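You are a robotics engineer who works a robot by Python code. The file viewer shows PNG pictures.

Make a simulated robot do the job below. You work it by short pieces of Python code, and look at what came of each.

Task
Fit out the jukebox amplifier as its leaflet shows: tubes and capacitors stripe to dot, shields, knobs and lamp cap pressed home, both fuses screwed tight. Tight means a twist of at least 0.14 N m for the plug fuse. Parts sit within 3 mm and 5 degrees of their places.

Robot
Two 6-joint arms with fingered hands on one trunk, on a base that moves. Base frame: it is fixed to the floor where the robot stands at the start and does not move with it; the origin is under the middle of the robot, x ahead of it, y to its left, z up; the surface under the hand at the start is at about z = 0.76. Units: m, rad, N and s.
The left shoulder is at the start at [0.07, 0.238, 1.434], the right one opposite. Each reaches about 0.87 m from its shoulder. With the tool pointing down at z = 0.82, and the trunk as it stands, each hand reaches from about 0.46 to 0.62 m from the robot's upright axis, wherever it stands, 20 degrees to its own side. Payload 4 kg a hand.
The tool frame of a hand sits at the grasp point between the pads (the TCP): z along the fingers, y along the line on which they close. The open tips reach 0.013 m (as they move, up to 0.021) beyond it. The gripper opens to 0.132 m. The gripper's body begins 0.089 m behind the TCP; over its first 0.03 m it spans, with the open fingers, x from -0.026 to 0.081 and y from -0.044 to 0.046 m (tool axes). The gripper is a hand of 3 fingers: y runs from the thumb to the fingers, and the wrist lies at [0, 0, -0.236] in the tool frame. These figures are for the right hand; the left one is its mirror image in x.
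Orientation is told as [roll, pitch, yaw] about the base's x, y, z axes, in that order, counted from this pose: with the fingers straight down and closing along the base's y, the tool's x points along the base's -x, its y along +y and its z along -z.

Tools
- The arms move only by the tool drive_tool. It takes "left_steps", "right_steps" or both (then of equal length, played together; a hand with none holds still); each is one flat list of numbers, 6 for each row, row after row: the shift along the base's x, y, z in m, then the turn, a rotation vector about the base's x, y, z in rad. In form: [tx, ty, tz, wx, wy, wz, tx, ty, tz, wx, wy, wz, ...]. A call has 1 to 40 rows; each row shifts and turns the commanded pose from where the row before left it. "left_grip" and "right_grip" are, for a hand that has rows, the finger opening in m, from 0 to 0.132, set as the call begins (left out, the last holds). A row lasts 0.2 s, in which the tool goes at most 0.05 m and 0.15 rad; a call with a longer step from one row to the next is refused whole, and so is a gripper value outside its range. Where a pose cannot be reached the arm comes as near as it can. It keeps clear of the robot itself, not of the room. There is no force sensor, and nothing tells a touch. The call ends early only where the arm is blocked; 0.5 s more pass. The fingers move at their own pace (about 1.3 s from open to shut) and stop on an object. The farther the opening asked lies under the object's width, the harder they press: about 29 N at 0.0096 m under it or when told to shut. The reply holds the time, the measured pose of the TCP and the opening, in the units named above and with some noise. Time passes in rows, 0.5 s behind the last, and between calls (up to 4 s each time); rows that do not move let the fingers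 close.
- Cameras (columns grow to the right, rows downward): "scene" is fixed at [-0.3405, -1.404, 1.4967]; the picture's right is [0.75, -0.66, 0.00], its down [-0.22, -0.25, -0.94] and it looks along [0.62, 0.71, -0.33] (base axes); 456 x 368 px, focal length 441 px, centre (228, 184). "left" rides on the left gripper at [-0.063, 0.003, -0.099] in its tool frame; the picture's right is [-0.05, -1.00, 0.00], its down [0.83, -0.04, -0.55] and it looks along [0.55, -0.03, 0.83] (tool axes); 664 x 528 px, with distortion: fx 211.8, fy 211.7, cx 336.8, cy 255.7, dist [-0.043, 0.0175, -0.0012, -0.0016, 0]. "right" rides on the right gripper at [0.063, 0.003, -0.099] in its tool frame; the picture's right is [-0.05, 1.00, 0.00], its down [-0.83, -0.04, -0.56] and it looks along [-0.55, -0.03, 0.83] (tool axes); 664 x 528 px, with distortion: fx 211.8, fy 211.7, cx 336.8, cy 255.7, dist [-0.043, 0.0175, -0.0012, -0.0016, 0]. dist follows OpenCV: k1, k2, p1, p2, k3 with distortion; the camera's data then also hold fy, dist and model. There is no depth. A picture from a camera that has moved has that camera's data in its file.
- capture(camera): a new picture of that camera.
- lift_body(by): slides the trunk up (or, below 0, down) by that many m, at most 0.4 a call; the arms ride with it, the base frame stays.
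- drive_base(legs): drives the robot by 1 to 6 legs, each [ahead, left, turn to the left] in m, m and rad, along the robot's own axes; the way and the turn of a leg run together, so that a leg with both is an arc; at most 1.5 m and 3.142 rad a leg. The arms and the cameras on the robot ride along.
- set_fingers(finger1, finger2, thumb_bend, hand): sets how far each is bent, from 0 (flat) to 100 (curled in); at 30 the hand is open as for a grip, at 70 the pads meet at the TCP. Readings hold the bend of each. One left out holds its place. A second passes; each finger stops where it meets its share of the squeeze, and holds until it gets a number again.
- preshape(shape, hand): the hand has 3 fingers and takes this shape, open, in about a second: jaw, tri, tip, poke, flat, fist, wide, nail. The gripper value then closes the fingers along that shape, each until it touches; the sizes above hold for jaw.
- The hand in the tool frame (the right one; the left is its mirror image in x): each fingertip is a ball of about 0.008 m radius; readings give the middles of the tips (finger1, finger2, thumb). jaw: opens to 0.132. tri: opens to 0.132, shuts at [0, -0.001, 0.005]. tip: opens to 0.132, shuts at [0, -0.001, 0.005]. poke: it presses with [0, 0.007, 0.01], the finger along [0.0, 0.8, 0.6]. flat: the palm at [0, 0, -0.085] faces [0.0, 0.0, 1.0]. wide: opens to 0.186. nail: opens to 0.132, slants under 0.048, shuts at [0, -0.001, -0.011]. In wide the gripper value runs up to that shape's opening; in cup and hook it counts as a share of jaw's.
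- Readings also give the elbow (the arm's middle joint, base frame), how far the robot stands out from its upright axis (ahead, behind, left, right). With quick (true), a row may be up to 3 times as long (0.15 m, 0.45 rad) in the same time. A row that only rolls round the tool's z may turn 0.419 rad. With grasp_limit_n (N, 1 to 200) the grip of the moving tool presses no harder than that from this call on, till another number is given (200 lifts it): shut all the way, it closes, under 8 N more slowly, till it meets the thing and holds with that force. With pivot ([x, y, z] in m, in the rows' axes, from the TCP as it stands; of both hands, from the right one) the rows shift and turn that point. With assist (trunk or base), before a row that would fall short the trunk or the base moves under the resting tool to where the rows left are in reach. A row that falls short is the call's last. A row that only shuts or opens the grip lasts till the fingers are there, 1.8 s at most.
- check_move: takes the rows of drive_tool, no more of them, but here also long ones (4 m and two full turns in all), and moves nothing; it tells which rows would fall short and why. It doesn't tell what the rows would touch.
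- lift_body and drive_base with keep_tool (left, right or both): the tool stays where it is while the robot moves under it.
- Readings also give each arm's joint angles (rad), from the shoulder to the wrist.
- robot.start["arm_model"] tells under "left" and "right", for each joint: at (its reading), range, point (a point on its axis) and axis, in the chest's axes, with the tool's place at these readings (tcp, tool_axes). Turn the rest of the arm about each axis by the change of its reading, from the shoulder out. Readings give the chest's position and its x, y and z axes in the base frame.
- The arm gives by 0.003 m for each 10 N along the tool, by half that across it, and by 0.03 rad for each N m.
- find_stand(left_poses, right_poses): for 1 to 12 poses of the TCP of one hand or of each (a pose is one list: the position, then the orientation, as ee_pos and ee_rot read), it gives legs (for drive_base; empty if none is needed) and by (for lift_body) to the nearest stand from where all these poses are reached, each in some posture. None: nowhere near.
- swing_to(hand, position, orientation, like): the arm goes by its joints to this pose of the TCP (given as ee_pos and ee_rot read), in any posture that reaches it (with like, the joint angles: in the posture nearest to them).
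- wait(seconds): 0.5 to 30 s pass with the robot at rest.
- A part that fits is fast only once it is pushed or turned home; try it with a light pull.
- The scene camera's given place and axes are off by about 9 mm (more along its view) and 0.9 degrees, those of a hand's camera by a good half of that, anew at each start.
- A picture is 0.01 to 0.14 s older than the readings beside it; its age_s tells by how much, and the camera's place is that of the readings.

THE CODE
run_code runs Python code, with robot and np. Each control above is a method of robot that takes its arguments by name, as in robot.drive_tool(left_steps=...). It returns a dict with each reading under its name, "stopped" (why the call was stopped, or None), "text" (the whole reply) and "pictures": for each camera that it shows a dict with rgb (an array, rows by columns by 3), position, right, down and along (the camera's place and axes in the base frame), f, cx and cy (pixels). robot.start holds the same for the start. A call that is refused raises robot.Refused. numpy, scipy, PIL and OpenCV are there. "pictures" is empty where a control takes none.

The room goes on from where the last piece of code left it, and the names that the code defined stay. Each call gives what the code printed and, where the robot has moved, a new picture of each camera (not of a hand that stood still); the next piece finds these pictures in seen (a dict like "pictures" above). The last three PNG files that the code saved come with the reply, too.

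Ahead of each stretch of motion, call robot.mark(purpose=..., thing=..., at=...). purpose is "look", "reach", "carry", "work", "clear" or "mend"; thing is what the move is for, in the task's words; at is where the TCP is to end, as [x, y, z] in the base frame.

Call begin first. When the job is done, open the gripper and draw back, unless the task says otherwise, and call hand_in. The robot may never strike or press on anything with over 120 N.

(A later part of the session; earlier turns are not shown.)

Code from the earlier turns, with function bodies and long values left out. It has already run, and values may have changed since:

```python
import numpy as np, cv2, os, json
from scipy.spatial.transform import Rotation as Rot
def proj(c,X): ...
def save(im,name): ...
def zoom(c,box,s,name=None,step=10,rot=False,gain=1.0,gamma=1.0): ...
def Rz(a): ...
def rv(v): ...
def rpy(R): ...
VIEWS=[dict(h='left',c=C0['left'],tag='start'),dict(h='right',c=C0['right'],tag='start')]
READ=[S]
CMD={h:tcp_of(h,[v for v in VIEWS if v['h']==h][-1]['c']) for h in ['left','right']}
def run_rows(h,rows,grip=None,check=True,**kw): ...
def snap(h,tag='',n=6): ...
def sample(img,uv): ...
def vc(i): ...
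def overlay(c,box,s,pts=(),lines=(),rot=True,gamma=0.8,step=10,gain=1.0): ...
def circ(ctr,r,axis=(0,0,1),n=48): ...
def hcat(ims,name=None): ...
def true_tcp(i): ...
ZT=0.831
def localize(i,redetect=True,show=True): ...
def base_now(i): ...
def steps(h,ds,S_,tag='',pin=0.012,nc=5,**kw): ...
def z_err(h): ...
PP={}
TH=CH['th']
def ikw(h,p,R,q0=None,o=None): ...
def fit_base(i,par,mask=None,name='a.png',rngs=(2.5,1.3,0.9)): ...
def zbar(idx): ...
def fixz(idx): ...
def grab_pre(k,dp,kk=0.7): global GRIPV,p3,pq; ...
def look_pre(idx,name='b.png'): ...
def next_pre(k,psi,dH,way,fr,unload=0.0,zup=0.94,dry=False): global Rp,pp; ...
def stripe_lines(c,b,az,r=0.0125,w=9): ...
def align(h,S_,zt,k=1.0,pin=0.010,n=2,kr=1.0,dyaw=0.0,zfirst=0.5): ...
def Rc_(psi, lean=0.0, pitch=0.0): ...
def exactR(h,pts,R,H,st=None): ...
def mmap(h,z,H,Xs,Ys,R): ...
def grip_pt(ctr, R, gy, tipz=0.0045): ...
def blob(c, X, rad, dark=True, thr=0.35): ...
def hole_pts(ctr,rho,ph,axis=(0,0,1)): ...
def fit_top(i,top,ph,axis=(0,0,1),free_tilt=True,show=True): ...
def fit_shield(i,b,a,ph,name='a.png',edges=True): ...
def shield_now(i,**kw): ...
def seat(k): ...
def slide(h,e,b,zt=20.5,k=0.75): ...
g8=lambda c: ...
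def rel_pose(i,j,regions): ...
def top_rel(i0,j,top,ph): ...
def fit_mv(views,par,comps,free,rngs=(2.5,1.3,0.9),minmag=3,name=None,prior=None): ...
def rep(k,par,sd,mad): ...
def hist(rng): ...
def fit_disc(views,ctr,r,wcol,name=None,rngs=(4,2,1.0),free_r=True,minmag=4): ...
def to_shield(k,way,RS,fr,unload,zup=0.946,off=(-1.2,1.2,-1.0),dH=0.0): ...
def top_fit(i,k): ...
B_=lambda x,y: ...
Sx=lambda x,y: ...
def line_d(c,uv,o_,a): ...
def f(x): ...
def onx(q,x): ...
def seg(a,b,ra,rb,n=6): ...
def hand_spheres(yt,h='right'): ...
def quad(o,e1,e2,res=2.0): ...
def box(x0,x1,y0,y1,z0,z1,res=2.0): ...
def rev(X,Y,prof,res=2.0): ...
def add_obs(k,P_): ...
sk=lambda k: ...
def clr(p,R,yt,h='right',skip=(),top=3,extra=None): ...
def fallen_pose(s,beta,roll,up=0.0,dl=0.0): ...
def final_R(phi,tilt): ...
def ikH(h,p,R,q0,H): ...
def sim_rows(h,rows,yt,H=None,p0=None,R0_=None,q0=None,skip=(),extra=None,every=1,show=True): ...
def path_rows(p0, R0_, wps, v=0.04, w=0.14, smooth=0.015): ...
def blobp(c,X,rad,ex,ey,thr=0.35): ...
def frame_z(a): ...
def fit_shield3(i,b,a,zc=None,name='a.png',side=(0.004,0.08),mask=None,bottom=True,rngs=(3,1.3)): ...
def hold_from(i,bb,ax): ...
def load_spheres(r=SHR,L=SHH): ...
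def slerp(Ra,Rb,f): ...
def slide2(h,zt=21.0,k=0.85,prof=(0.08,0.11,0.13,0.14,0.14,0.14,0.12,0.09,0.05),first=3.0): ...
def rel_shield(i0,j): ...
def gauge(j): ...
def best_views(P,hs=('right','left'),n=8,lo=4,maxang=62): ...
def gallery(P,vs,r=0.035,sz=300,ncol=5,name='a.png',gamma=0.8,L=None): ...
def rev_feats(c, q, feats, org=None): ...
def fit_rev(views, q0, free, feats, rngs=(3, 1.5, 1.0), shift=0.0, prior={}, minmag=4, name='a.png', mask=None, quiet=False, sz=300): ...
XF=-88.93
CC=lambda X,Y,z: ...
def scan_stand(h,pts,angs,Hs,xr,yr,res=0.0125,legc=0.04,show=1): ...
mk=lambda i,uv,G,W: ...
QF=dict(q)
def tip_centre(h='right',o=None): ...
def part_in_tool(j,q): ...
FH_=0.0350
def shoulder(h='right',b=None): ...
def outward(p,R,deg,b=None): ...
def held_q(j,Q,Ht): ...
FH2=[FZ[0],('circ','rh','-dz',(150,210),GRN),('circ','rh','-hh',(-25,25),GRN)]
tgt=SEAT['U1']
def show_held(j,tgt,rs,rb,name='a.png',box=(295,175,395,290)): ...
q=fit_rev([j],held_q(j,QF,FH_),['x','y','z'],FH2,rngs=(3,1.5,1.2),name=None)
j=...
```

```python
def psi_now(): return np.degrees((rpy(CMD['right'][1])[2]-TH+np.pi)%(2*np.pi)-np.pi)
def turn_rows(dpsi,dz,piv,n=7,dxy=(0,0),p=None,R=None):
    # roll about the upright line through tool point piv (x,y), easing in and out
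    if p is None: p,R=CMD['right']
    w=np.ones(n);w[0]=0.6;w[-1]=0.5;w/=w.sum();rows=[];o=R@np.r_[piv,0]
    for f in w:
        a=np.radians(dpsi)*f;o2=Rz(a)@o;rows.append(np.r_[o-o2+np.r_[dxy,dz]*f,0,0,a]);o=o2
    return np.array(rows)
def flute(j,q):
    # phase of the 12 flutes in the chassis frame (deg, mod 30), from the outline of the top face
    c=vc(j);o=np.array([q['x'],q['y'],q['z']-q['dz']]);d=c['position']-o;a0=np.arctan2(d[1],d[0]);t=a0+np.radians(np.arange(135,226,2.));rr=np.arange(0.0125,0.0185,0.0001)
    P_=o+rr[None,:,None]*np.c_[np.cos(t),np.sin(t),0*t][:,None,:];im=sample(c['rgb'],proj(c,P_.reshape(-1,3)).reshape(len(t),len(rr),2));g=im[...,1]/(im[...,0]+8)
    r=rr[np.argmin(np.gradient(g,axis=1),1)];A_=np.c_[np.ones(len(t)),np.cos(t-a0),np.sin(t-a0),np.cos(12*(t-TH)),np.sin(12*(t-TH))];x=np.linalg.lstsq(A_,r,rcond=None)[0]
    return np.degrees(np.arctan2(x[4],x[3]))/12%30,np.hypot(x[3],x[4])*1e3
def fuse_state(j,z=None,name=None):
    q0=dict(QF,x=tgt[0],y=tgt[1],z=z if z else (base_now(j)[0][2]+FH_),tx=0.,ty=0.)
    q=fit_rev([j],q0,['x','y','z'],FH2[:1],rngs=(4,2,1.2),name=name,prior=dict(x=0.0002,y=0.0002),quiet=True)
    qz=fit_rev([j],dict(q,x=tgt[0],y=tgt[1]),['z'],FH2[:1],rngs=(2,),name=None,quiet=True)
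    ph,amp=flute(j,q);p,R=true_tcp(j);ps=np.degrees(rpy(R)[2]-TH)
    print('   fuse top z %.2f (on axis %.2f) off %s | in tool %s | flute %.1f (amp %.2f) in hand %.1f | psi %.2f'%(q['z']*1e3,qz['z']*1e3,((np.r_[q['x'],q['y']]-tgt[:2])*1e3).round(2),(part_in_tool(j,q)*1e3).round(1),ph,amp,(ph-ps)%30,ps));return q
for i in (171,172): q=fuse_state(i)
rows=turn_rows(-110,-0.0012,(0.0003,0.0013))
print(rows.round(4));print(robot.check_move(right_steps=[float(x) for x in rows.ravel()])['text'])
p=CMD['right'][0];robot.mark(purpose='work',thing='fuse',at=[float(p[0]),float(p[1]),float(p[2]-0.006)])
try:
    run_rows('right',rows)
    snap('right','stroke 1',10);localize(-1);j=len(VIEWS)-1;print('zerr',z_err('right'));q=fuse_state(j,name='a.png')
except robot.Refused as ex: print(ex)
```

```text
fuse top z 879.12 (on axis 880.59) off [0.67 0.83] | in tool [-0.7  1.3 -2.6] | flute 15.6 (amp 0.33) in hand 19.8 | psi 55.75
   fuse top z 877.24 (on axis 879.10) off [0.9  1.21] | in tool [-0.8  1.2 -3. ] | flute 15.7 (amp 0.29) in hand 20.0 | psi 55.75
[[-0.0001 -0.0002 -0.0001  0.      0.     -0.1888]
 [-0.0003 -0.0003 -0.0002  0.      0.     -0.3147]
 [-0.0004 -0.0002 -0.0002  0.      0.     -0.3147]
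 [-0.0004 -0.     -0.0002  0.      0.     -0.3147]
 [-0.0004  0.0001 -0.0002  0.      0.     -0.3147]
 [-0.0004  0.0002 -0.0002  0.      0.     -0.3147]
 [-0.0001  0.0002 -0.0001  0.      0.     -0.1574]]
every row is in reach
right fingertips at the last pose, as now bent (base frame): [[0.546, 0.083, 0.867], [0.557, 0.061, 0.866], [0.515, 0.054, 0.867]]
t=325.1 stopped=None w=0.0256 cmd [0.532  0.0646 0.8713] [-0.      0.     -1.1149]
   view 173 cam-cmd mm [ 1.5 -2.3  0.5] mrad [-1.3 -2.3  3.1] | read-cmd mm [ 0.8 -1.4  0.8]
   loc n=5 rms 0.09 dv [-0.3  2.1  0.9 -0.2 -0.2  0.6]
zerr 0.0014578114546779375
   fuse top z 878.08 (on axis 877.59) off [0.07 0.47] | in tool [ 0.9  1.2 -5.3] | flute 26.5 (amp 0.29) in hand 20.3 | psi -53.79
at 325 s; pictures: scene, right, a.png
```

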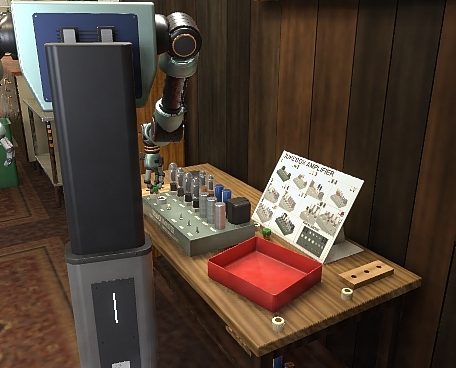

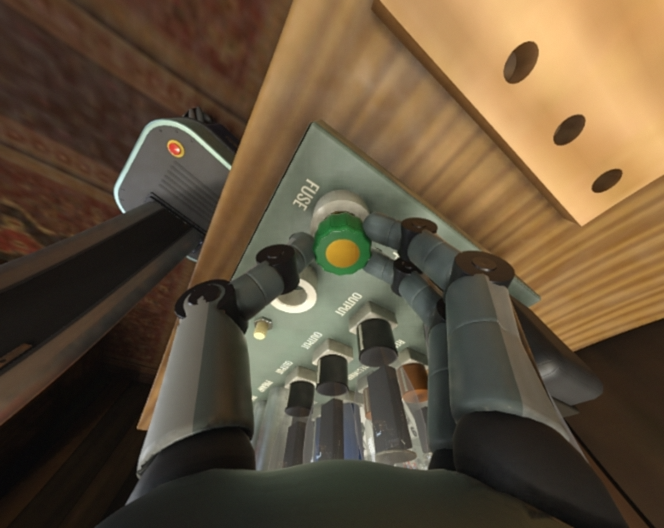

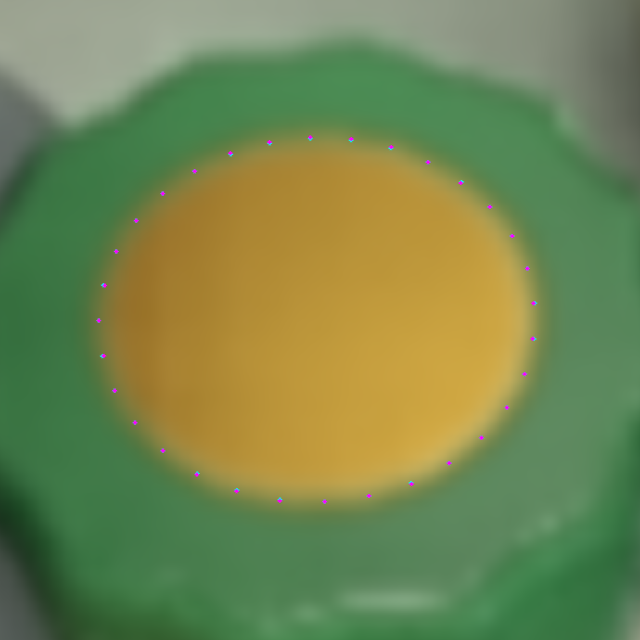

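```python
PIV=np.array([0.0003,0.0013]);ERR=np.array([0.0008,0.0,0.0003])
def regrip(ztop,psi=57,op=0.040):
    p,R=CMD['right'];R2=Rc_(psi);want=np.r_[tgt[:2]-(R2@np.r_[PIV,0])[:2],max(ztop-0.0042,0.8642)]-ERR
    d=psi-psi_now();r0=turn_rows(d,0,PIV,n=6);res=want-(p+r0[:,:3].sum(0))
    rows=np.r_[np.zeros((1,6)),turn_rows(d,res[2],PIV,n=6,dxy=res[:2])]
    run_rows('right',rows,grip=op,check=False)
def stroke(to=-55,dz=-0.0014,force=12,tag='stroke',n=7):
    rows=np.r_[np.zeros((1,6)),turn_rows(to-psi_now(),dz,PIV,n=n)]
    run_rows('right',rows,grip=0.0,check=False,grasp_limit_n=force)
    snap('right',tag,10);localize(-1);j=len(VIEWS)-1;print('   err',((true_tcp(j)[0]-CMD['right'][0])*1e3).round(2),'roll lag %.1f mrad'%(1e3*Rot.from_matrix(true_tcp(j)[1]@CMD['right'][1].T).as_rotvec()[2]));return j
regrip(0.8778)
snap('right','regrip',10);localize(-1);j=len(VIEWS)-1;print(((true_tcp(j)[0]-CMD['right'][0])*1e3).round(2));q=fuse_state(j,0.878)
```

```text
t=327.8 stopped=None w=0.0392 cmd [0.5341 0.0645 0.8733] [0.     0.     0.8224]
   view 174 cam-cmd mm [ 1.2  0.8 -1.6] mrad [ 1.7 -5.6 -2. ] | read-cmd mm [-0.  -0.  -1.8]
   loc n=4 rms 0.15 dv [-1.4 -0.5  0.4 -0.   0.3  1.7]
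[-0.19  0.32 -1.22]
   fuse top z 876.07 (on axis 877.88) off [1.09 1.26] | in tool [-1.8  0.4 -4. ] | flute 25.8 (amp 0.36) in hand 28.8 | psi 56.99
at 328 s; pictures: scene, right
```

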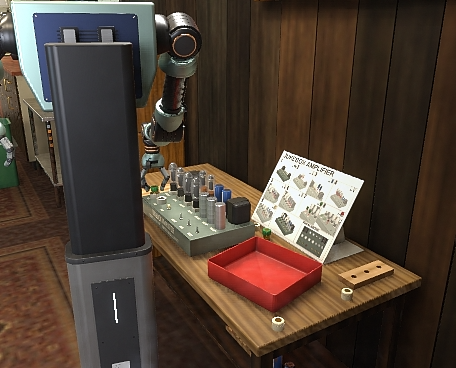

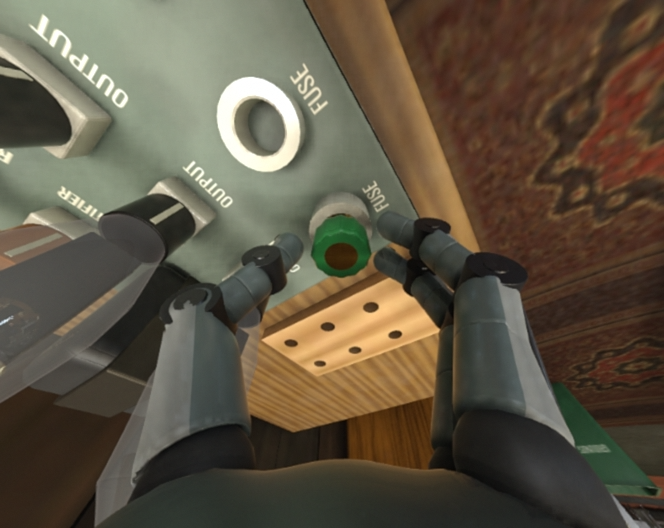

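```python
j=stroke(tag='stroke 2');q=fuse_state(j,0.8765)
```

```text
t=330.3 stopped=None w=0.0239 cmd [0.5319 0.0644 0.8719] [-0.      0.     -1.1324]
   view 175 cam-cmd mm [ 1.4  0.1 -0.6] mrad [-1.7 -0.7 -5.6] | read-cmd mm [ 0.3  0.4 -0.5]
   loc n=5 rms 0.09 dv [-1.   1.2 -0.1  0.3 -0.   2. ]
   err [ 0.39  1.24 -0.67] roll lag -3.6 mrad
   fuse top z 877.12 (on axis 876.58) off [0.23 0.5 ] | in tool [-0.6  1.6 -5.9] | flute 8.9 (amp 0.30) in hand 4.1 | psi -55.21
at 330 s; pictures: scene, right
```

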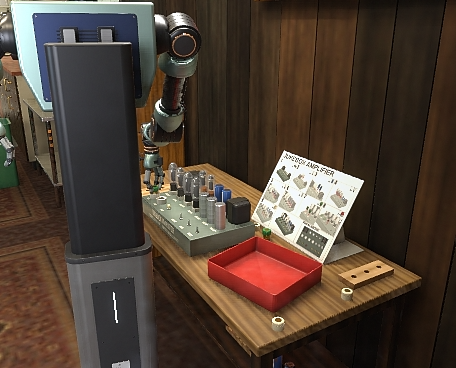

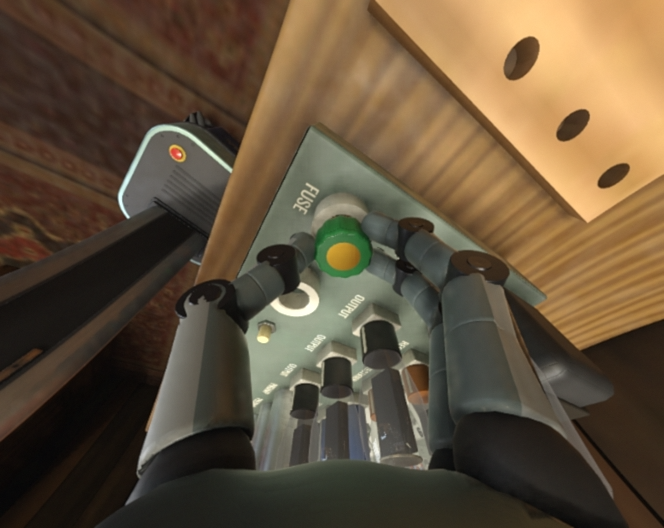

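```python
def fuse_state(j,z=None,name=None):
    q0=dict(QF,x=tgt[0],y=tgt[1],z=z if z else (base_now(j)[0][2]+FH_),tx=0.,ty=0.)
    q=fit_rev([j],q0,['x','y','z'],FH2[:1],rngs=(4,2,1.2),name=name,prior=dict(x=0.0002,y=0.0002),quiet=True)
    qz=fit_rev([j],dict(q,x=tgt[0],y=tgt[1]),['z'],FH2[:1],rngs=(2,),name=None,quiet=True)
    ph,amp=flute(j,q);p,R=true_tcp(j);ps=np.degrees(rpy(R)[2]-TH)
    print('   fuse top z %.2f (on axis %.2f) off %s | in tool %s | flute %.1f (amp %.2f) in hand %.1f | psi %.2f'%(q['z']*1e3,qz['z']*1e3,((np.r_[q['x'],q['y']]-tgt[:2])*1e3).round(2),(part_in_tool(j,q)*1e3).round(1),ph,amp,(ph-ps)%30,ps));return dict(q,zax=qz['z'],fl=ph)
def lag(j): return 1e3*Rot.from_matrix(true_tcp(j)[1]@VIEWS[j]['cmd'][1].T).as_rotvec()[2]
zt=0.8766;ERR=np.array([0.0004,0.0003,-0.0005])
for it in range(2):
    regrip(zt);j=stroke(dz=-0.0012,tag='stroke');q=fuse_state(j,zt-0.001)
    adv=zt-q['zax'];zt=q['zax'];print('   advance %.2f'%(adv*1e3))
    if adv<0.0007 or lag(j)>5: break
```

```text
t=333.6 stopped=None w=0.0395 cmd [0.5345 0.0642 0.8729] [0.     0.     0.8224]
t=336.4 stopped=None w=0.0257 cmd [0.5323 0.0641 0.8717] [-0.      0.     -1.1324]
   view 176 cam-cmd mm [ 0.6  0.  -0.1] mrad [-2.4  4.4 -0.9] | read-cmd mm [ 0.8 -0.2  0. ]
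   loc n=5 rms 0.08 dv [-0.3  0.5  0.2  0.1 -0.1  2. ]
   err [0.26 0.52 0.13] roll lag 1.2 mrad
   fuse top z 876.14 (on axis 875.50) off [0.08 0.58] | in tool [ 0.5  1.6 -4.3] | flute 17.4 (amp 0.32) in hand 12.3 | psi -54.93
   advance 1.10
t=339.1 stopped=None w=0.0391 cmd [0.5345 0.0642 0.8718] [0.     0.     0.8224]
t=342.0 stopped=None w=0.0242 cmd [0.5323 0.0641 0.8706] [-0.      0.     -1.1324]
   view 177 cam-cmd mm [ 0.5 -1.3 -0.8] mrad [-2.6  2.1 -5.6] | read-cmd mm [-1.1 -0.5 -0.9]
   loc n=5 rms 0.09 dv [-0.2  1.5  0.4  0.1 -0.2  2.4]
   err [ 0.25  0.22 -0.41] roll lag -3.2 mrad
   fuse top z 874.88 (on axis 874.29) off [0.13 0.54] | in tool [ 0.7  1.8 -4.7] | flute 25.5 (amp 0.32) in hand 20.7 | psi -55.19
   advance 1.21
at 342 s; pictures: scene
```

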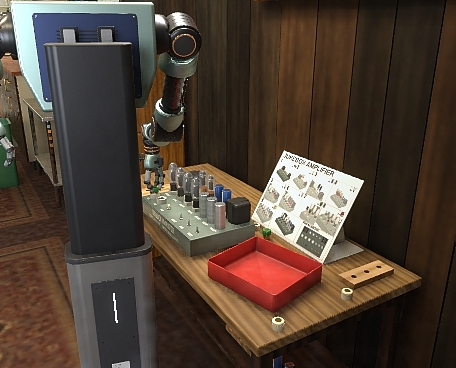

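```python
fl=q['fl']
def screw_on(n):
    global zt,fl,q,j
    for it in range(n):
        regrip(zt);j=stroke(dz=-0.0012,tag='stroke');q=fuse_state(j,zt-0.001)
        adv=zt-q['zax'];slip=(q['fl']-fl+112+15)%30-15;zt=q['zax'];fl=q['fl'];print('   advance %.2f slip mod 30 %.1f'%(adv*1e3,slip))
        if adv<0.0008 or lag(j)>5 or abs(slip)>6: return True
    return False
print(screw_on(4))
```

```text
t=344.8 stopped=None w=0.0388 cmd [0.5345 0.0642 0.8706] [0.     0.     0.8224]
t=347.6 stopped=None w=0.0239 cmd [0.5323 0.0641 0.8694] [-0.      0.     -1.1324]
   view 178 cam-cmd mm [0.4 0.1 1.1] mrad [-1.1  5.9  0.4] | read-cmd mm [0.3 0.8 0.5]
   loc n=5 rms 0.09 dv [-0.1  0.7 -0.6  0.5  0.   6.9]
   err [0.26 0.76 0.54] roll lag 7.3 mrad
   fuse top z 874.24 (on axis 873.44) off [0.2  0.71] | in tool [ 0.4  1.7 -4.3] | flute 4.9 (amp 0.29) in hand 29.5 | psi -54.58
   advance 0.85 slip mod 30 1.4
True
at 348 s; pictures: scene
```

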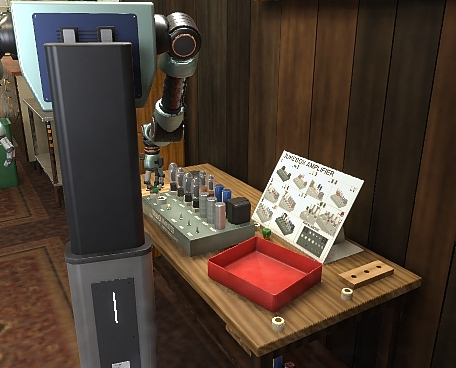

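```python
ja=len(VIEWS)-1;ta=READ[-1]['right_fingertips'];qa=READ[-1]['right_joint angles']
run_rows('right',np.zeros((1,6)),grip=0.040,check=False)
snap('right','let go',10);localize(-1);jb=len(VIEWS)-1
print('lag before/after',lag(ja),lag(jb),qa,READ[-1]['right_joint angles'],ta)
regU=[((292,170,325,220),ZT),((335,282,375,318),ZT),((290,335,335,365),ZT),((252,318,280,345),0.84),((480,40,630,200),0.781)]
d,_=rel_pose(ja,jb,regU)
q=fuse_state(jb,zt)
save(np.hstack([zoom(VIEWS[i]['c'],(295,180,395,290),5,gamma=0.7) for i in (177,ja,jb)]),'a.png')
```

```text
t=348.7 stopped=None w=0.0402 cmd [0.5323 0.0641 0.8694] [-0.      0.     -1.1324]
   view 179 cam-cmd mm [ 2.2 -1.6 -0.1] mrad [-3.1  3.2  2.1] | read-cmd mm [ 2.4 -2.4 -0.9]
   loc n=5 rms 0.10 dv [ 0.2  0.   0.2  0.4 -0.2  0.9]
lag before/after 7.296508455654743 2.9838963679082884 [0.417, -0.079, 0.0, 0.993, -0.066, -1.412, 0.747] [0.417, -0.075, 0.0, 0.995, -0.066, -1.414, 0.745] [[0.0121, 0.021, 0.005], [-0.0128, 0.0205, 0.0049], [0.0005, -0.02, 0.0045]]
178 179 110 [ 2.27 -2.18 -0.09 -1.45 -1.26 -4.66] [0.02 0.03 0.03 0.22 0.24 0.13] 0.13476484108153386
   fuse top z 873.96 (on axis 873.12) off [0.04 0.65] | in tool [ 3.4  0.6 -4.5] | flute 4.4 (amp 0.33) in hand 29.2 | psi -54.83
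at 349 s; pictures: scene, right, a.png
```

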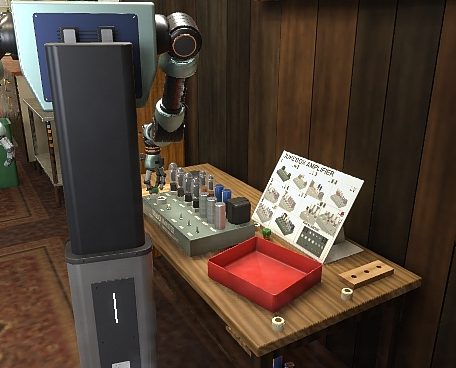

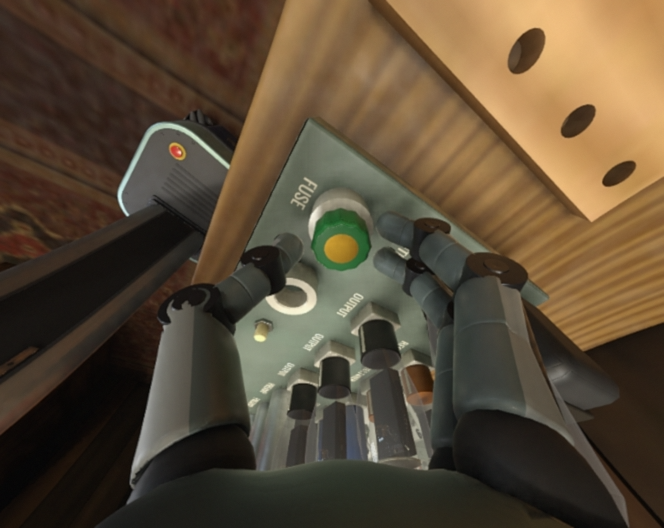

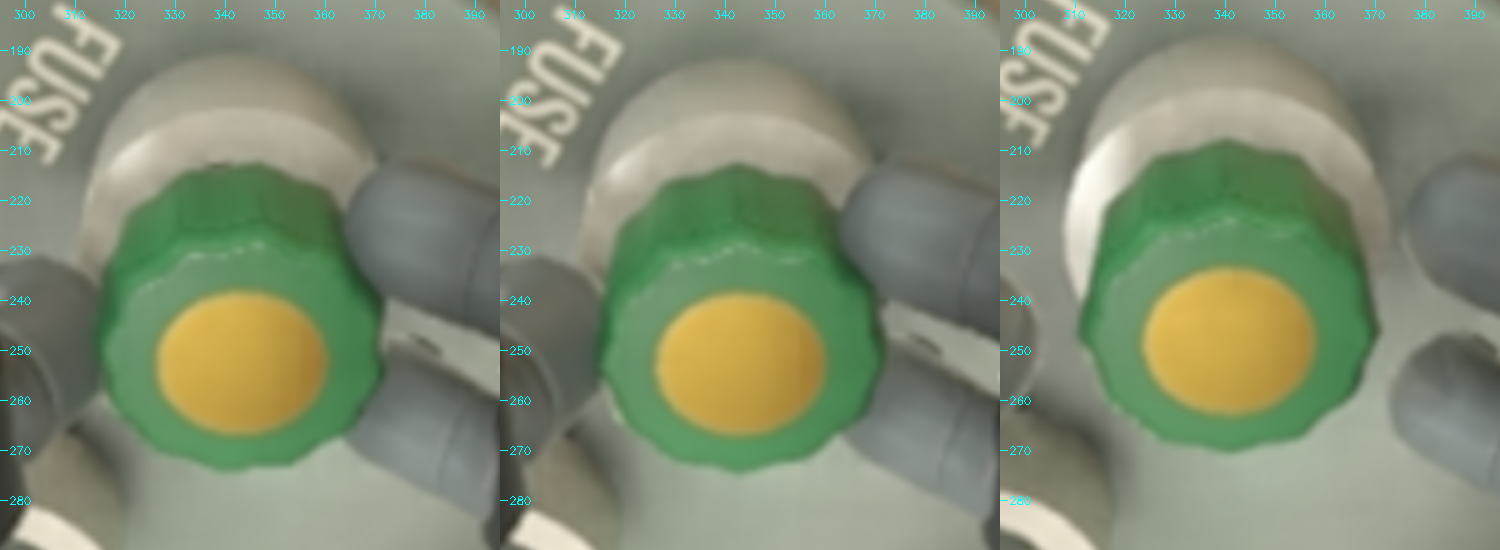

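```python
zt=0.8732;fl=4.6
def screw_on(n):
    global zt,fl,q,j
    for it in range(n):
        regrip(zt);j=stroke(dz=-0.0012,tag='stroke');q=fuse_state(j,zt-0.001)
        adv=zt-q['zax'];slip=(q['fl']-fl+112+15)%30-15;zt=q['zax'];fl=q['fl'];print('   advance %.2f slip mod 30 %.1f'%(adv*1e3,slip),READ[-1]['right_fingertips'])
        if adv<0.0007 or abs(slip)>6: return True
    return False
def regrip(ztop,psi=57,op=0.040):
    p,R=CMD['right'];R2=Rc_(psi);want=np.r_[tgt[:2]-(R2@np.r_[PIV,0])[:2],max(ztop-0.0042,0.8642)]-ERR
    d=psi-psi_now();r0=turn_rows(d,0,PIV,n=6);res=want-(p+r0[:,:3].sum(0))
    rows=turn_rows(d,res[2],PIV,n=6,dxy=res[:2])
    if READ[-1]['right_gripper_width']<0.035: rows=np.r_[np.zeros((1,6)),rows]
    run_rows('right',rows,grip=op,check=False)
print(screw_on(3))
```

```text
t=350.4 stopped=None w=0.0401 cmd [0.5345 0.0642 0.8695] [0.     0.     0.8224]
t=353.2 stopped=None w=0.0250 cmd [0.5323 0.0641 0.8683] [-0.      0.     -1.1324]
   view 180 cam-cmd mm [ 1.3  0.2 -1.3] mrad [-2.2  3.9 -2.7] | read-cmd mm [ 0.1  0.3 -0.3]
   loc n=5 rms 0.07 dv [-0.5  0.8  0.6 -0.3 -0.1  5.8]
   err [ 0.78  0.97 -0.67] roll lag 3.1 mrad
   fuse top z 872.57 (on axis 872.04) off [0.21 0.49] | in tool [ 0.2  1.  -4.9] | flute 13.2 (amp 0.30) in hand 8.0 | psi -54.82
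   advance 1.16 slip mod 30 0.6 [[0.0121, 0.0208, 0.0053], [-0.0124, 0.0202, 0.0047], [-0.001, -0.0209, 0.0044]]
t=355.8 stopped=None w=0.0392 cmd [0.5345 0.0642 0.8683] [0.     0.     0.8224]
t=358.7 stopped=None w=0.0253 cmd [0.5323 0.0641 0.8671] [-0.      0.     -1.1324]
   view 181 cam-cmd mm [ 1.1  0.3 -0.5] mrad [-2.7  5.  -2.8] | read-cmd mm [-0.4  1.6  0.2]
   loc n=5 rms 0.08 dv [-0.5  0.8  0.6 -0.2 -0.1  4.8]
   err [0.56 1.01 0.08] roll lag 2.0 mrad
   fuse top z 871.42 (on axis 871.00) off [0.21 0.44] | in tool [ 0.   1.2 -4.2] | flute 21.0 (amp 0.31) in hand 15.9 | psi -54.89
   advance 1.04 slip mod 30 -0.2 [[0.0118, 0.0211, 0.0044], [-0.0115, 0.0208, 0.0059], [-0.0003, -0.021, 0.0032]]
t=361.3 stopped=None w=0.0394 cmd [0.5345 0.0642 0.8673] [0.     0.     0.8224]
t=364.2 stopped=None w=0.0247 cmd [0.5323 0.0641 0.8661] [-0.      0.     -1.1324]
   view 182 cam-cmd mm [-0.1  0.  -1.8] mrad [ 0.5 -3.1 -1.6] | read-cmd mm [-0.1 -0.4 -0.4]
   loc n=5 rms 0.11 dv [ 0.5  0.7  1.1 -0.2 -0.3  1.4]
   err [ 0.31  0.7  -0.63] roll lag -0.2 mrad
   fuse top z 870.36 (on axis 869.85) off [0.09 0.46] | in tool [ 0.3  1.5 -4.9] | flute 0.1 (amp 0.30) in hand 25.1 | psi -55.01
   advance 1.15 slip mod 30 1.1 [[0.0123, 0.0212, 0.0049], [-0.0122, 0.0203, 0.0055], [0.0002, -0.0203, 0.0038]]
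False
at 364 s; pictures: scene, right
```

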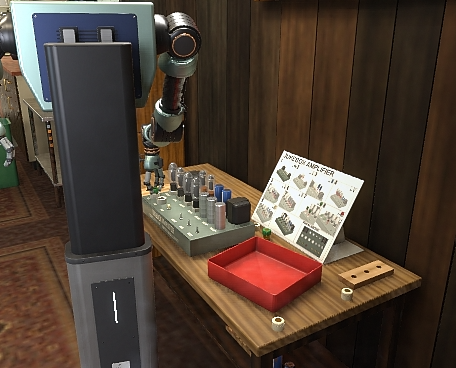

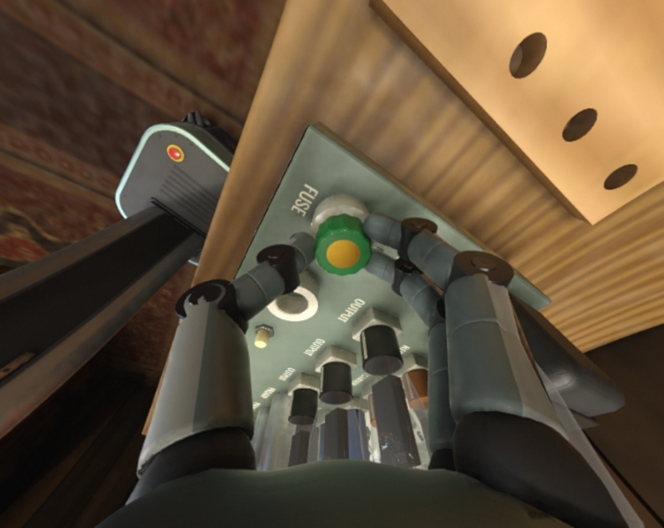

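```python
regrip(zt)
def part_stroke(steps_,force=12,first=True):
    global zt,fl,q,j
    for k,d in enumerate(steps_):
        rows=turn_rows(d,-0.00001*abs(d),PIV,n=max(2,int(np.ceil(abs(d)/17))+1));ps0=psi_now()
        if first and k==0: rows=np.r_[np.zeros((1,6)),rows]
        run_rows('right',rows,grip=0.0,check=False,grasp_limit_n=force)
        snap('right','last stroke',10);localize(-1);j=len(VIEWS)-1;q=fuse_state(j,zt-0.0003)
        slip=(q['fl']-fl-d+10)%30-10;zt=q['zax'];fl=q['fl'];print('   err',((true_tcp(j)[0]-CMD['right'][0])*1e3).round(2),'lag %.1f slip %.1f'%(lag(j),slip),READ[-1]['right_fingertips'])
        if slip>6 or slip<-5: return True
    return False
print(part_stroke([-52,-20,-20,-20]))
```

```text
t=366.9 stopped=None w=0.0397 cmd [0.5345 0.0642 0.8662] [0.     0.     0.8224]
t=369.3 stopped=None w=0.0259 cmd [0.5336 0.0636 0.8656] [-0.      0.     -0.0852]
   view 183 cam-cmd mm [ 1.1 -0.9 -0.4] mrad [ 1.1 -1.4 -2.9] | read-cmd mm [ 0.3 -1.5  0.9]
   loc n=7 rms 0.09 dv [-0.6  0.4 -0.1  1.  -0.   1.7]
   fuse top z 867.91 (on axis 869.79) off [1.33 0.28] | in tool [-0.9  2.5 -2.7] | flute 9.0 (amp 0.30) in hand 4.1 | psi 4.93
   err [ 0.47 -0.47 -0.47] lag -1.2 slip 0.9 [[0.0123, 0.0223, 0.0055], [-0.0122, 0.0221, 0.0046], [-0.0001, -0.0206, 0.0042]]
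t=370.3 stopped=None w=0.0260 cmd [0.5331 0.0636 0.8654] [ 0.      0.     -0.4342]
   view 184 cam-cmd mm [-0.2 -1.1 -0.5] mrad [-2.4  1.4 -4.4] | read-cmd mm [ 0.8 -0.6 -0.1]
   loc n=7 rms 0.13 dv [ 0.5  0.9 -0.   0.8  0.7  2.3]
   fuse top z 868.35 (on axis 869.36) off [0.74 0.03] | in tool [-0.3  2.2 -3.5] | flute 18.4 (amp 0.32) in hand 3.5 | psi -15.12
   err [ 0.24 -0.26 -0.58] lag -2.1 slip -0.6 [[0.0123, 0.0223, 0.0055], [-0.0122, 0.0221, 0.0046], [-0.0001, -0.0206, 0.0042]]
t=371.2 stopped=None w=0.0260 cmd [0.5327 0.0638 0.8652] [-0.      0.     -0.7833]
   view 185 cam-cmd mm [ 0.9 -1.2 -1.2] mrad [-4.  -0.7 -5.7] | read-cmd mm [-0.8 -0.7 -1.5]
   loc n=6 rms 0.08 dv [-0.8  1.   0.6  0.2 -0.1  3.8]
   fuse top z 869.31 (on axis 869.19) off [0.16 0.38] | in tool [ 0.5  2.2 -4.7] | flute 28.5 (amp 0.29) in hand 3.6 | psi -35.11
   err [ 0.1  -0.14 -0.61] lag -1.9 slip 0.1 [[0.0123, 0.0223, 0.0055], [-0.0122, 0.0221, 0.0046], [-0.0001, -0.0206, 0.0042]]
t=372.1 stopped=None w=0.0260 cmd [0.5323 0.0641 0.865 ] [-0.      0.     -1.1324]
   view 186 cam-cmd mm [-0.  -0.8 -2.3] mrad [-0.3  2.6 -5. ] | read-cmd mm [-0.7 -1.1  0.4]
   loc n=5 rms 0.08 dv [ 0.1  0.9  1.7 -0.5 -0.2  3.2]
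   fuse top z 869.23 (on axis 868.78) off [0.15 0.43] | in tool [ 0.6  2.  -4.8] | flute 8.9 (amp 0.29) in hand 4.0 | psi -55.10
   err [ 0.06  0.14 -0.62] lag -1.8 slip 0.4 [[0.0123, 0.0223, 0.0055], [-0.0114, 0.0216, 0.0051], [-0.0001, -0.0206, 0.0042]]
False
at 372 s; pictures: scene
```

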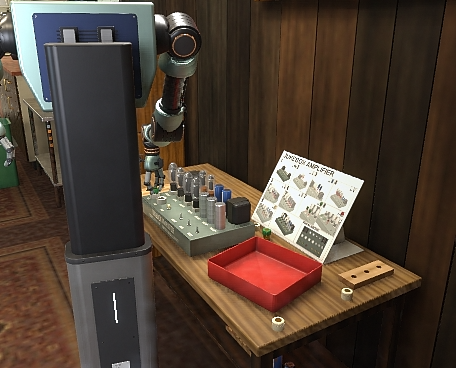

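```python
regrip(zt)
print(part_stroke([-28,-28,-28,-28]))
save(np.hstack([zoom(VIEWS[i]['c'],(295,180,395,290),5,gamma=0.7) for i in (186,len(VIEWS)-2,len(VIEWS)-1)]),'a.png')
```

```text
t=374.7 stopped=None w=0.0399 cmd [0.5345 0.0642 0.8651] [0.     0.     0.8224]
t=376.9 stopped=None w=0.0256 cmd [0.5341 0.0638 0.8648] [0.     0.     0.3337]
   view 187 cam-cmd mm [ 0.9 -2.  -1.1] mrad [ 0.7  1.3 -3.9] | read-cmd mm [ 0.4 -2.1 -2.7]
   loc n=5 rms 0.11 dv [-1.3  1.1 -0.1  0.6  0.3  2.5]
   fuse top z 866.96 (on axis 869.17) off [1.38 0.84] | in tool [-2.4  2.6 -3.3] | flute 9.7 (amp 0.27) in hand 10.7 | psi 28.92
   err [-0.41 -0.95 -1.18] lag -1.4 slip -1.3 [[0.0121, 0.0202, 0.0053], [-0.0121, 0.0218, 0.0055], [0.0003, -0.0201, 0.0041]]
t=377.9 stopped=None w=0.0252 cmd [0.5335 0.0636 0.8645] [ 0.     0.    -0.155]
   view 188 cam-cmd mm [-0.6 -1.4 -0.9] mrad [ 3.8  0.  -3.3] | read-cmd mm [-1.4 -1.  -1.1]
   loc n=6 rms 0.15 dv [-0.1  0.9 -0.3  1.   0.6  2.5]
   fuse top z 866.80 (on axis 868.53) off [1.29 0.16] | in tool [-1.9  2.6 -3.4] | flute 12.8 (amp 0.32) in hand 11.8 | psi 0.95
   err [-0.65 -0.47 -1.16] lag -0.8 slip 1.1 [[0.0121, 0.0202, 0.0053], [-0.0121, 0.0218, 0.0055], [0.0003, -0.0201, 0.0041]]
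t=378.9 stopped=None w=0.0247 cmd [0.5328 0.0637 0.8642] [ 0.      0.     -0.6437]
   view 189 cam-cmd mm [ 0.8 -1.7 -1.2] mrad [0.  3.1 5.7] | read-cmd mm [-0.4 -0.8 -0.8]
   loc n=7 rms 0.18 dv [-0.3  1.3  0.3  2.  -0.4  1.4]
   fuse top z 868.10 (on axis 868.24) off [0.24 0.23] | in tool [ 0.8  2.1 -4.8] | flute 21.9 (amp 0.32) in hand 18.5 | psi -26.60
   err [ 0.54 -0.39 -0.93] lag 7.1 slip 7.1 [[0.0114, 0.0218, 0.0057], [-0.0121, 0.0218, 0.0055], [0.0003, -0.0201, 0.0041]]
True
at 379 s; pictures: scene, right, a.png
```

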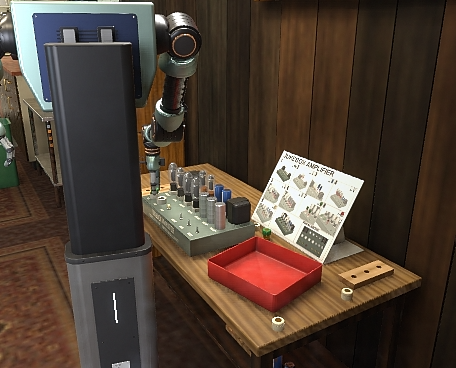

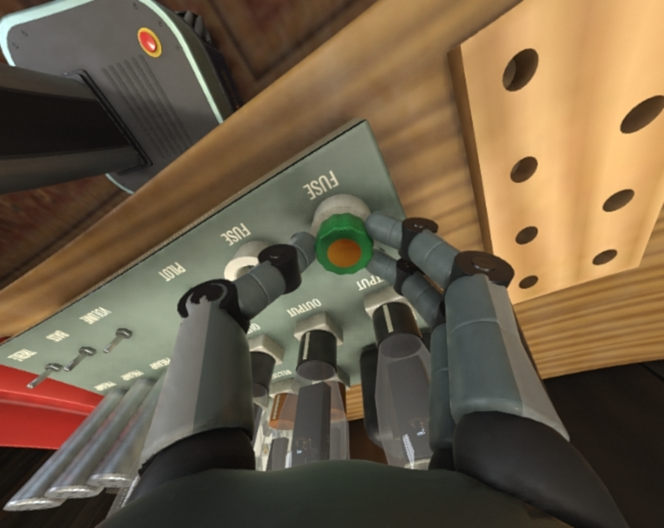

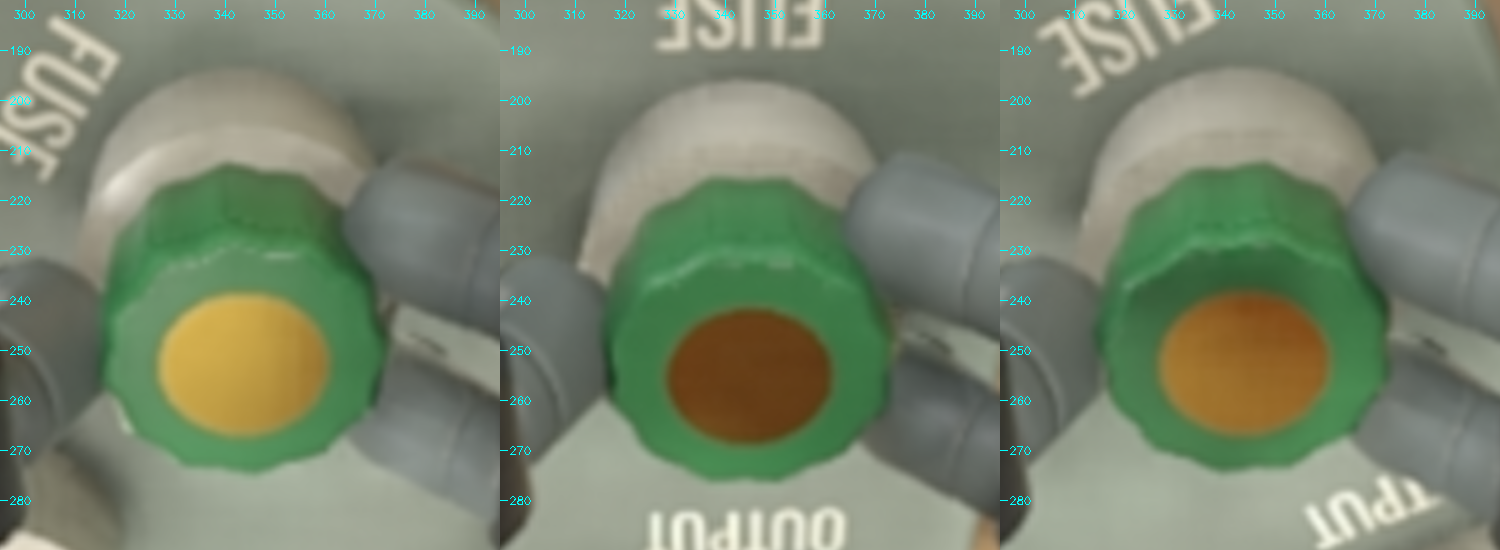

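```python
print(part_stroke([-20],first=False))
save(np.hstack([zoom(VIEWS[i]['c'],(295,180,395,290),5,gamma=0.7) for i in (len(VIEWS)-2,len(VIEWS)-1)]),'a.png')
```

```text
t=380.0 stopped=None w=0.0244 cmd [0.5325 0.064  0.864 ] [-0.      0.     -0.9927]
   view 190 cam-cmd mm [-0.7  0.7 -1.3] mrad [3.4 1.4 7.6] | read-cmd mm [-0.7  0.2 -0.6]
   loc n=3 rms 0.05 dv [ 0.3  0.5  0.5 -0.2 -0.2  1.2]
   fuse top z 868.30 (on axis 867.96) off [0.21 0.4 ] | in tool [-0.7  1.9 -5. ] | flute 15.6 (amp 0.32) in hand 2.0 | psi -46.50
   err [-0.4   1.2  -0.73] lag 8.8 slip 13.7 [[0.0121, 0.0199, 0.0047], [-0.0121, 0.0218, 0.0055], [0.0003, -0.0201, 0.0041]]
True
at 380 s; pictures: scene, right, a.png
```

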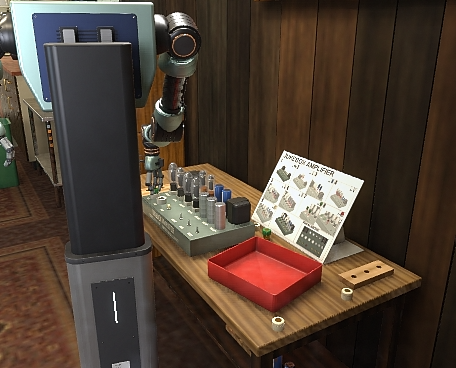

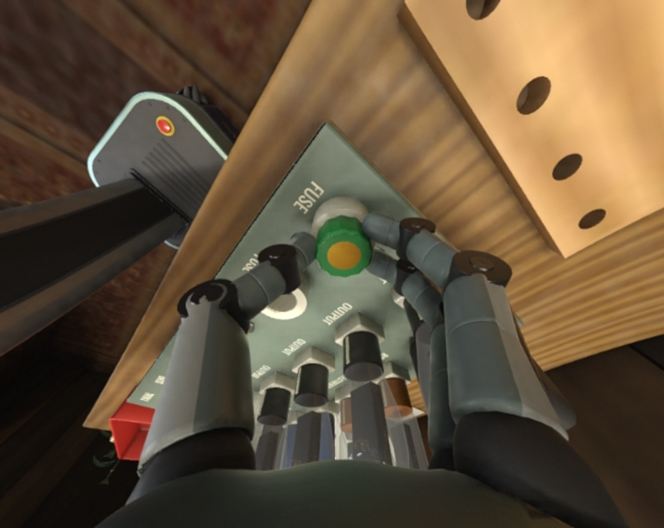

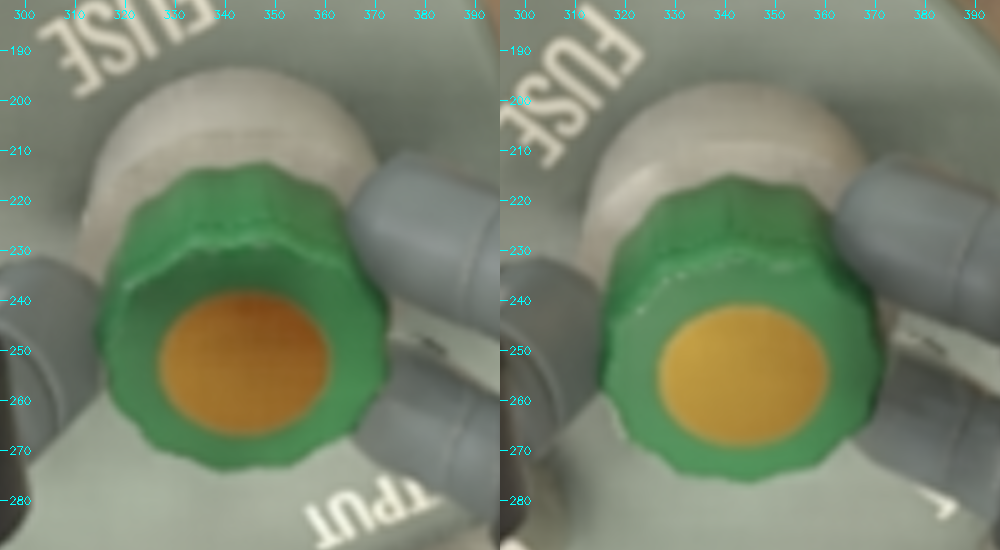

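```python
ja=len(VIEWS)-1;qa=np.array(READ[-1]['right_joint angles'])
p=CMD['right'][0];robot.mark(purpose='clear',thing='fuse',at=[float(p[0]),float(p[1]),0.905])
run_rows('right',np.zeros((1,6)),grip=0.044,check=False)
snap('right','let go',10);localize(-1);jb=len(VIEWS)-1
print('lag before/after',lag(ja),lag(jb),qa,READ[-1]['right_joint angles'])
regU=[((292,165,330,215),ZT),((335,298,360,325),ZT),((290,335,335,365),ZT),((235,340,270,370),ZT),((460,0,630,235),0.781)]
d,_=rel_pose(ja,jb,regU)
q=fuse_state(jb,zt)
for i in range(183,jb+1):
    v=VIEWS[i];qq=np.array(v['read']['right_joint angles']);qi,_=ikw('right',v['cmd'][0],v['cmd'][1],qq,v['read']);print(i,((qq-qi)*1e3).round(0))
```

```text
t=381.1 stopped=None w=0.0431 cmd [0.5325 0.064  0.864 ] [-0.      0.     -0.9927]
   view 191 cam-cmd mm [ 3.1 -2.8 -0.8] mrad [-3.  -4.1 -0.7] | read-cmd mm [ 1.7 -2.6 -1.1]
   loc n=4 rms 0.06 dv [-0.7  1.1 -0.3  0.6  0.1  0.8]
lag before/after 8.80572508043567 0.10693802232494712 [ 0.421 -0.079  0.     0.969 -0.072 -1.386  0.606] [0.421, -0.077, 0.0, 0.967, -0.073, -1.388, 0.611]
190 191 91 [ 2.78 -2.84 -0.17 -4.75 -3.15 -9.38] [0.02 0.02 0.03 0.18 0.26 0.13] 0.10648724727130343
   fuse top z 868.06 (on axis 867.68) off [0.09 0.33] | in tool [ 3.2  1.1 -5.1] | flute 15.9 (amp 0.34) in hand 2.9 | psi -46.99
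183 [-22.  -1.   0.  39.  -6. -12.   1.]
184 [-18.  -0.   0.  30.   1. -14.   1.]
185 [-14.  -3.   0.  25.  -5. -14.   4.]
186 [-15.  -2.   0.  28.   1. -12.   1.]
187 [-23.   2.   0.  37.   1. -10.  -0.]
188 [-25.   1.   0.  39.   2.  -9.  -2.]
189 [-20.   3.   0.  33.   4. -11. -10.]
190 [-15.  -3.   0.  27.  -4.  -7.  -7.]
191 [-21.   1.   0.  37.  -2. -14.  -4.]
at 381 s; pictures: scene, right
```

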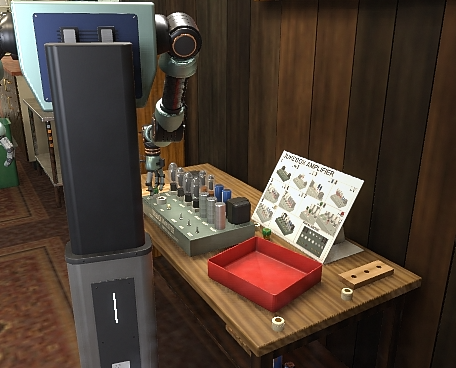

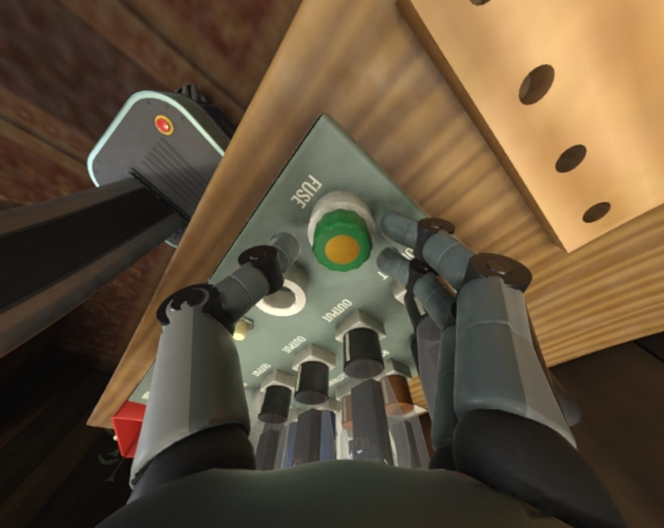

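```python
def dq_of(i,d):
    v=VIEWS[i];qq=np.array(v['read']['right_joint angles']);p,R=true_tcp(i)
    q1,e1=ikw('right',p,R,qq,v['read']);q2,e2=ikw('right',p+d[:3],rv(d[3:])@R,q1,v['read']);return ((q2-q1)*1e3).round(1)
print(dq_of(178,np.array([2.27,-2.18,-0.09,-1.45,-1.26,-4.66])*1e-3))
print(dq_of(190,np.array([2.78,-2.84,-0.17,-4.75,-3.15,-9.38])*1e-3))
for i in range(172,192):
    v=VIEWS[i];qq=np.array(v['read']['right_joint angles']);p,R=true_tcp(i);q1,_=ikw('right',p,R,qq,v['read']);qi,_=ikw('right',v['cmd'][0],v['cmd'][1],qq,v['read']);print(i,v['tag'],((q1-qi)*1e3).round(1),v['read']['robot x, y, heading'],v['read']['chest position'])
```

```text
[-4.1  4.6  0.   6.5  2.4 -3.1  1.9]
[-3.5  4.6  0.   5.4 -0.6 -4.9  7.2]
172  [-4.3  0.9  0.  12.3  0.8 -3.1  3. ] [0.1356, -0.3428, 1.147] [0.1344, -0.3395, 1.4659]
173 stroke 1 [-0.5  0.7  0.   5.7 -2.3 -5.5 -4. ] [0.1355, -0.3429, 1.147] [0.1326, -0.3403, 1.4674]
174 regrip [-1.2 -2.4  0.  -2.5 -6.6  7.1  2.5] [0.1355, -0.3429, 1.147] [0.1346, -0.34, 1.4668]
175 stroke 2 [  7.3  -0.4   0.  -13.3  -1.4   5.    4.9] [0.1355, -0.3428, 1.147] [0.1341, -0.3378, 1.4657]
176 stroke [ 6.1  1.7  0.  -8.7  4.9 -1.1 -2.1] [0.1355, -0.3428, 1.147] [0.1335, -0.3387, 1.4664]
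177 stroke [ 4.9  0.9  0.  -8.8  1.8  0.8  3.2] [0.1355, -0.3429, 1.147] [0.1332, -0.3406, 1.466]
178 stroke [ 5.6  2.4  0.  -6.5  7.8 -1.8 -9.2] [0.1355, -0.3428, 1.147] [0.1339, -0.3391, 1.4663]
179 let go [ 1.3  6.2  0.  -1.1  7.6 -3.7 -6.9] [0.1356, -0.3429, 1.147] [0.134, -0.3411, 1.4658]
180 stroke [  9.7   2.2   0.  -16.8   4.9   3.5  -3.8] [0.1355, -0.3428, 1.147] [0.1334, -0.3388, 1.4644]
181 stroke [  9.5   2.1   0.  -14.2   5.6   0.2  -2.9] [0.1355, -0.3428, 1.147] [0.134, -0.3387, 1.467]
182 stroke [ 2.5 -1.1  0.  -6.  -4.2  5.1  1.8] [0.1355, -0.3428, 1.147] [0.1333, -0.3382, 1.4665]
183 last stroke [-3.2  0.9  0.   3.4  0.1  2.3  0.6] [0.1355, -0.3429, 1.147] [0.1332, -0.3405, 1.466]
184 last stroke [ 2.4  1.3  0.  -5.5  2.6  0.8  1.4] [0.1355, -0.3429, 1.147] [0.1331, -0.3401, 1.466]
185 last stroke [ 3.7 -0.5  0.  -7.7 -2.6  0.8  3.1] [0.1356, -0.3428, 1.147] [0.1339, -0.3393, 1.4662]
186 last stroke [ 3.1  1.1  0.  -6.7  3.   2.   1.2] [0.1356, -0.3429, 1.147] [0.1341, -0.3394, 1.4662]
187 last stroke [-3.6  0.9  0.   1.8  2.7  2.5  0.4] [0.1355, -0.3429, 1.147] [0.1344, -0.3405, 1.4659]
188 last stroke [-5.8  0.2  0.   5.   2.3  4.9 -0. ] [0.1355, -0.3429, 1.147] [0.1345, -0.3402, 1.4659]
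189 last stroke [-0.4  2.8  0.  -2.1  5.8  3.5 -9.2] [0.1356, -0.3429, 1.147] [0.1348, -0.3403, 1.4659]
190 last stroke [ 2.6 -0.3  0.  -6.4  2.2  6.3 -8.7] [0.1355, -0.3428, 1.147] [0.1336, -0.3388, 1.4659]
191 let go [-1.   3.3  0.  -1.7 -1.8  2.1 -1. ] [0.1356, -0.3429, 1.147] [0.1345, -0.3406, 1.4665]
at 381 s; pictures: none, as the robot has not moved
```

```python
add_obs('U1',rev(XF,182.65,[(20,831),(20,850),(16,850),(16,867),(0,868)]))
P=np.r_[PP['fuse2'][:2],0.785];bv=best_views(P,n=40,maxang=66);print([(b[1],b[3]) for b in bv]);gallery(P,[b[1] for b in bv][:40:2],name='a.png')
P=np.r_[PP['knob3'][:2],0.775];bv=best_views(P,n=60,maxang=66);print([(b[1],b[3]) for b in bv]);gallery(P,[b[1] for b in bv][:60:3],name='b.png')
```

```text
[(140, 41), (131, 41), (132, 41), (135, 41), (136, 41), (137, 41), (139, 41), (144, 41), (153, 41), (155, 41), (133, 41), (138, 41), (141, 41), (142, 41), (143, 41), (150, 41), (151, 41), (152, 41), (154, 41), (149, 41), (164, 50), (163, 50), (134, 42), (148, 42), (147, 43), (130, 43), (162, 52), (129, 44), (146, 44), (128, 45), (160, 53), (161, 53), (145, 46), (90, 42), (91, 42), (89, 43), (98, 41), (106, 42), (88, 45), (97, 42)]
[(116, 49), (121, 49), (115, 49), (117, 49), (119, 49), (118, 49), (120, 50), (164, 49), (163, 49), (48, 54), (114, 51), (49, 54), (162, 50), (106, 45), (113, 52), (140, 38), (47, 55), (131, 38), (132, 38), (135, 38), (136, 38), (137, 38), (139, 38), (144, 38), (152, 38), (153, 37), (154, 38), (155, 38), (112, 52), (133, 38), (138, 38), (141, 38), (142, 38), (143, 38), (150, 38), (151, 38), (149, 38), (160, 52), (161, 51), (46, 55), (134, 39), (148, 39), (105, 45), (45, 55), (104, 46), (44, 56), (147, 40), (130, 39), (102, 47), (98, 42), (103, 46), (129, 41), (43, 56), (146, 40), (128, 41), (97, 43), (38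, 48), (39, 48), (90, 41), (96, 43)]
at 381 s; pictures: a.png, b.png
```

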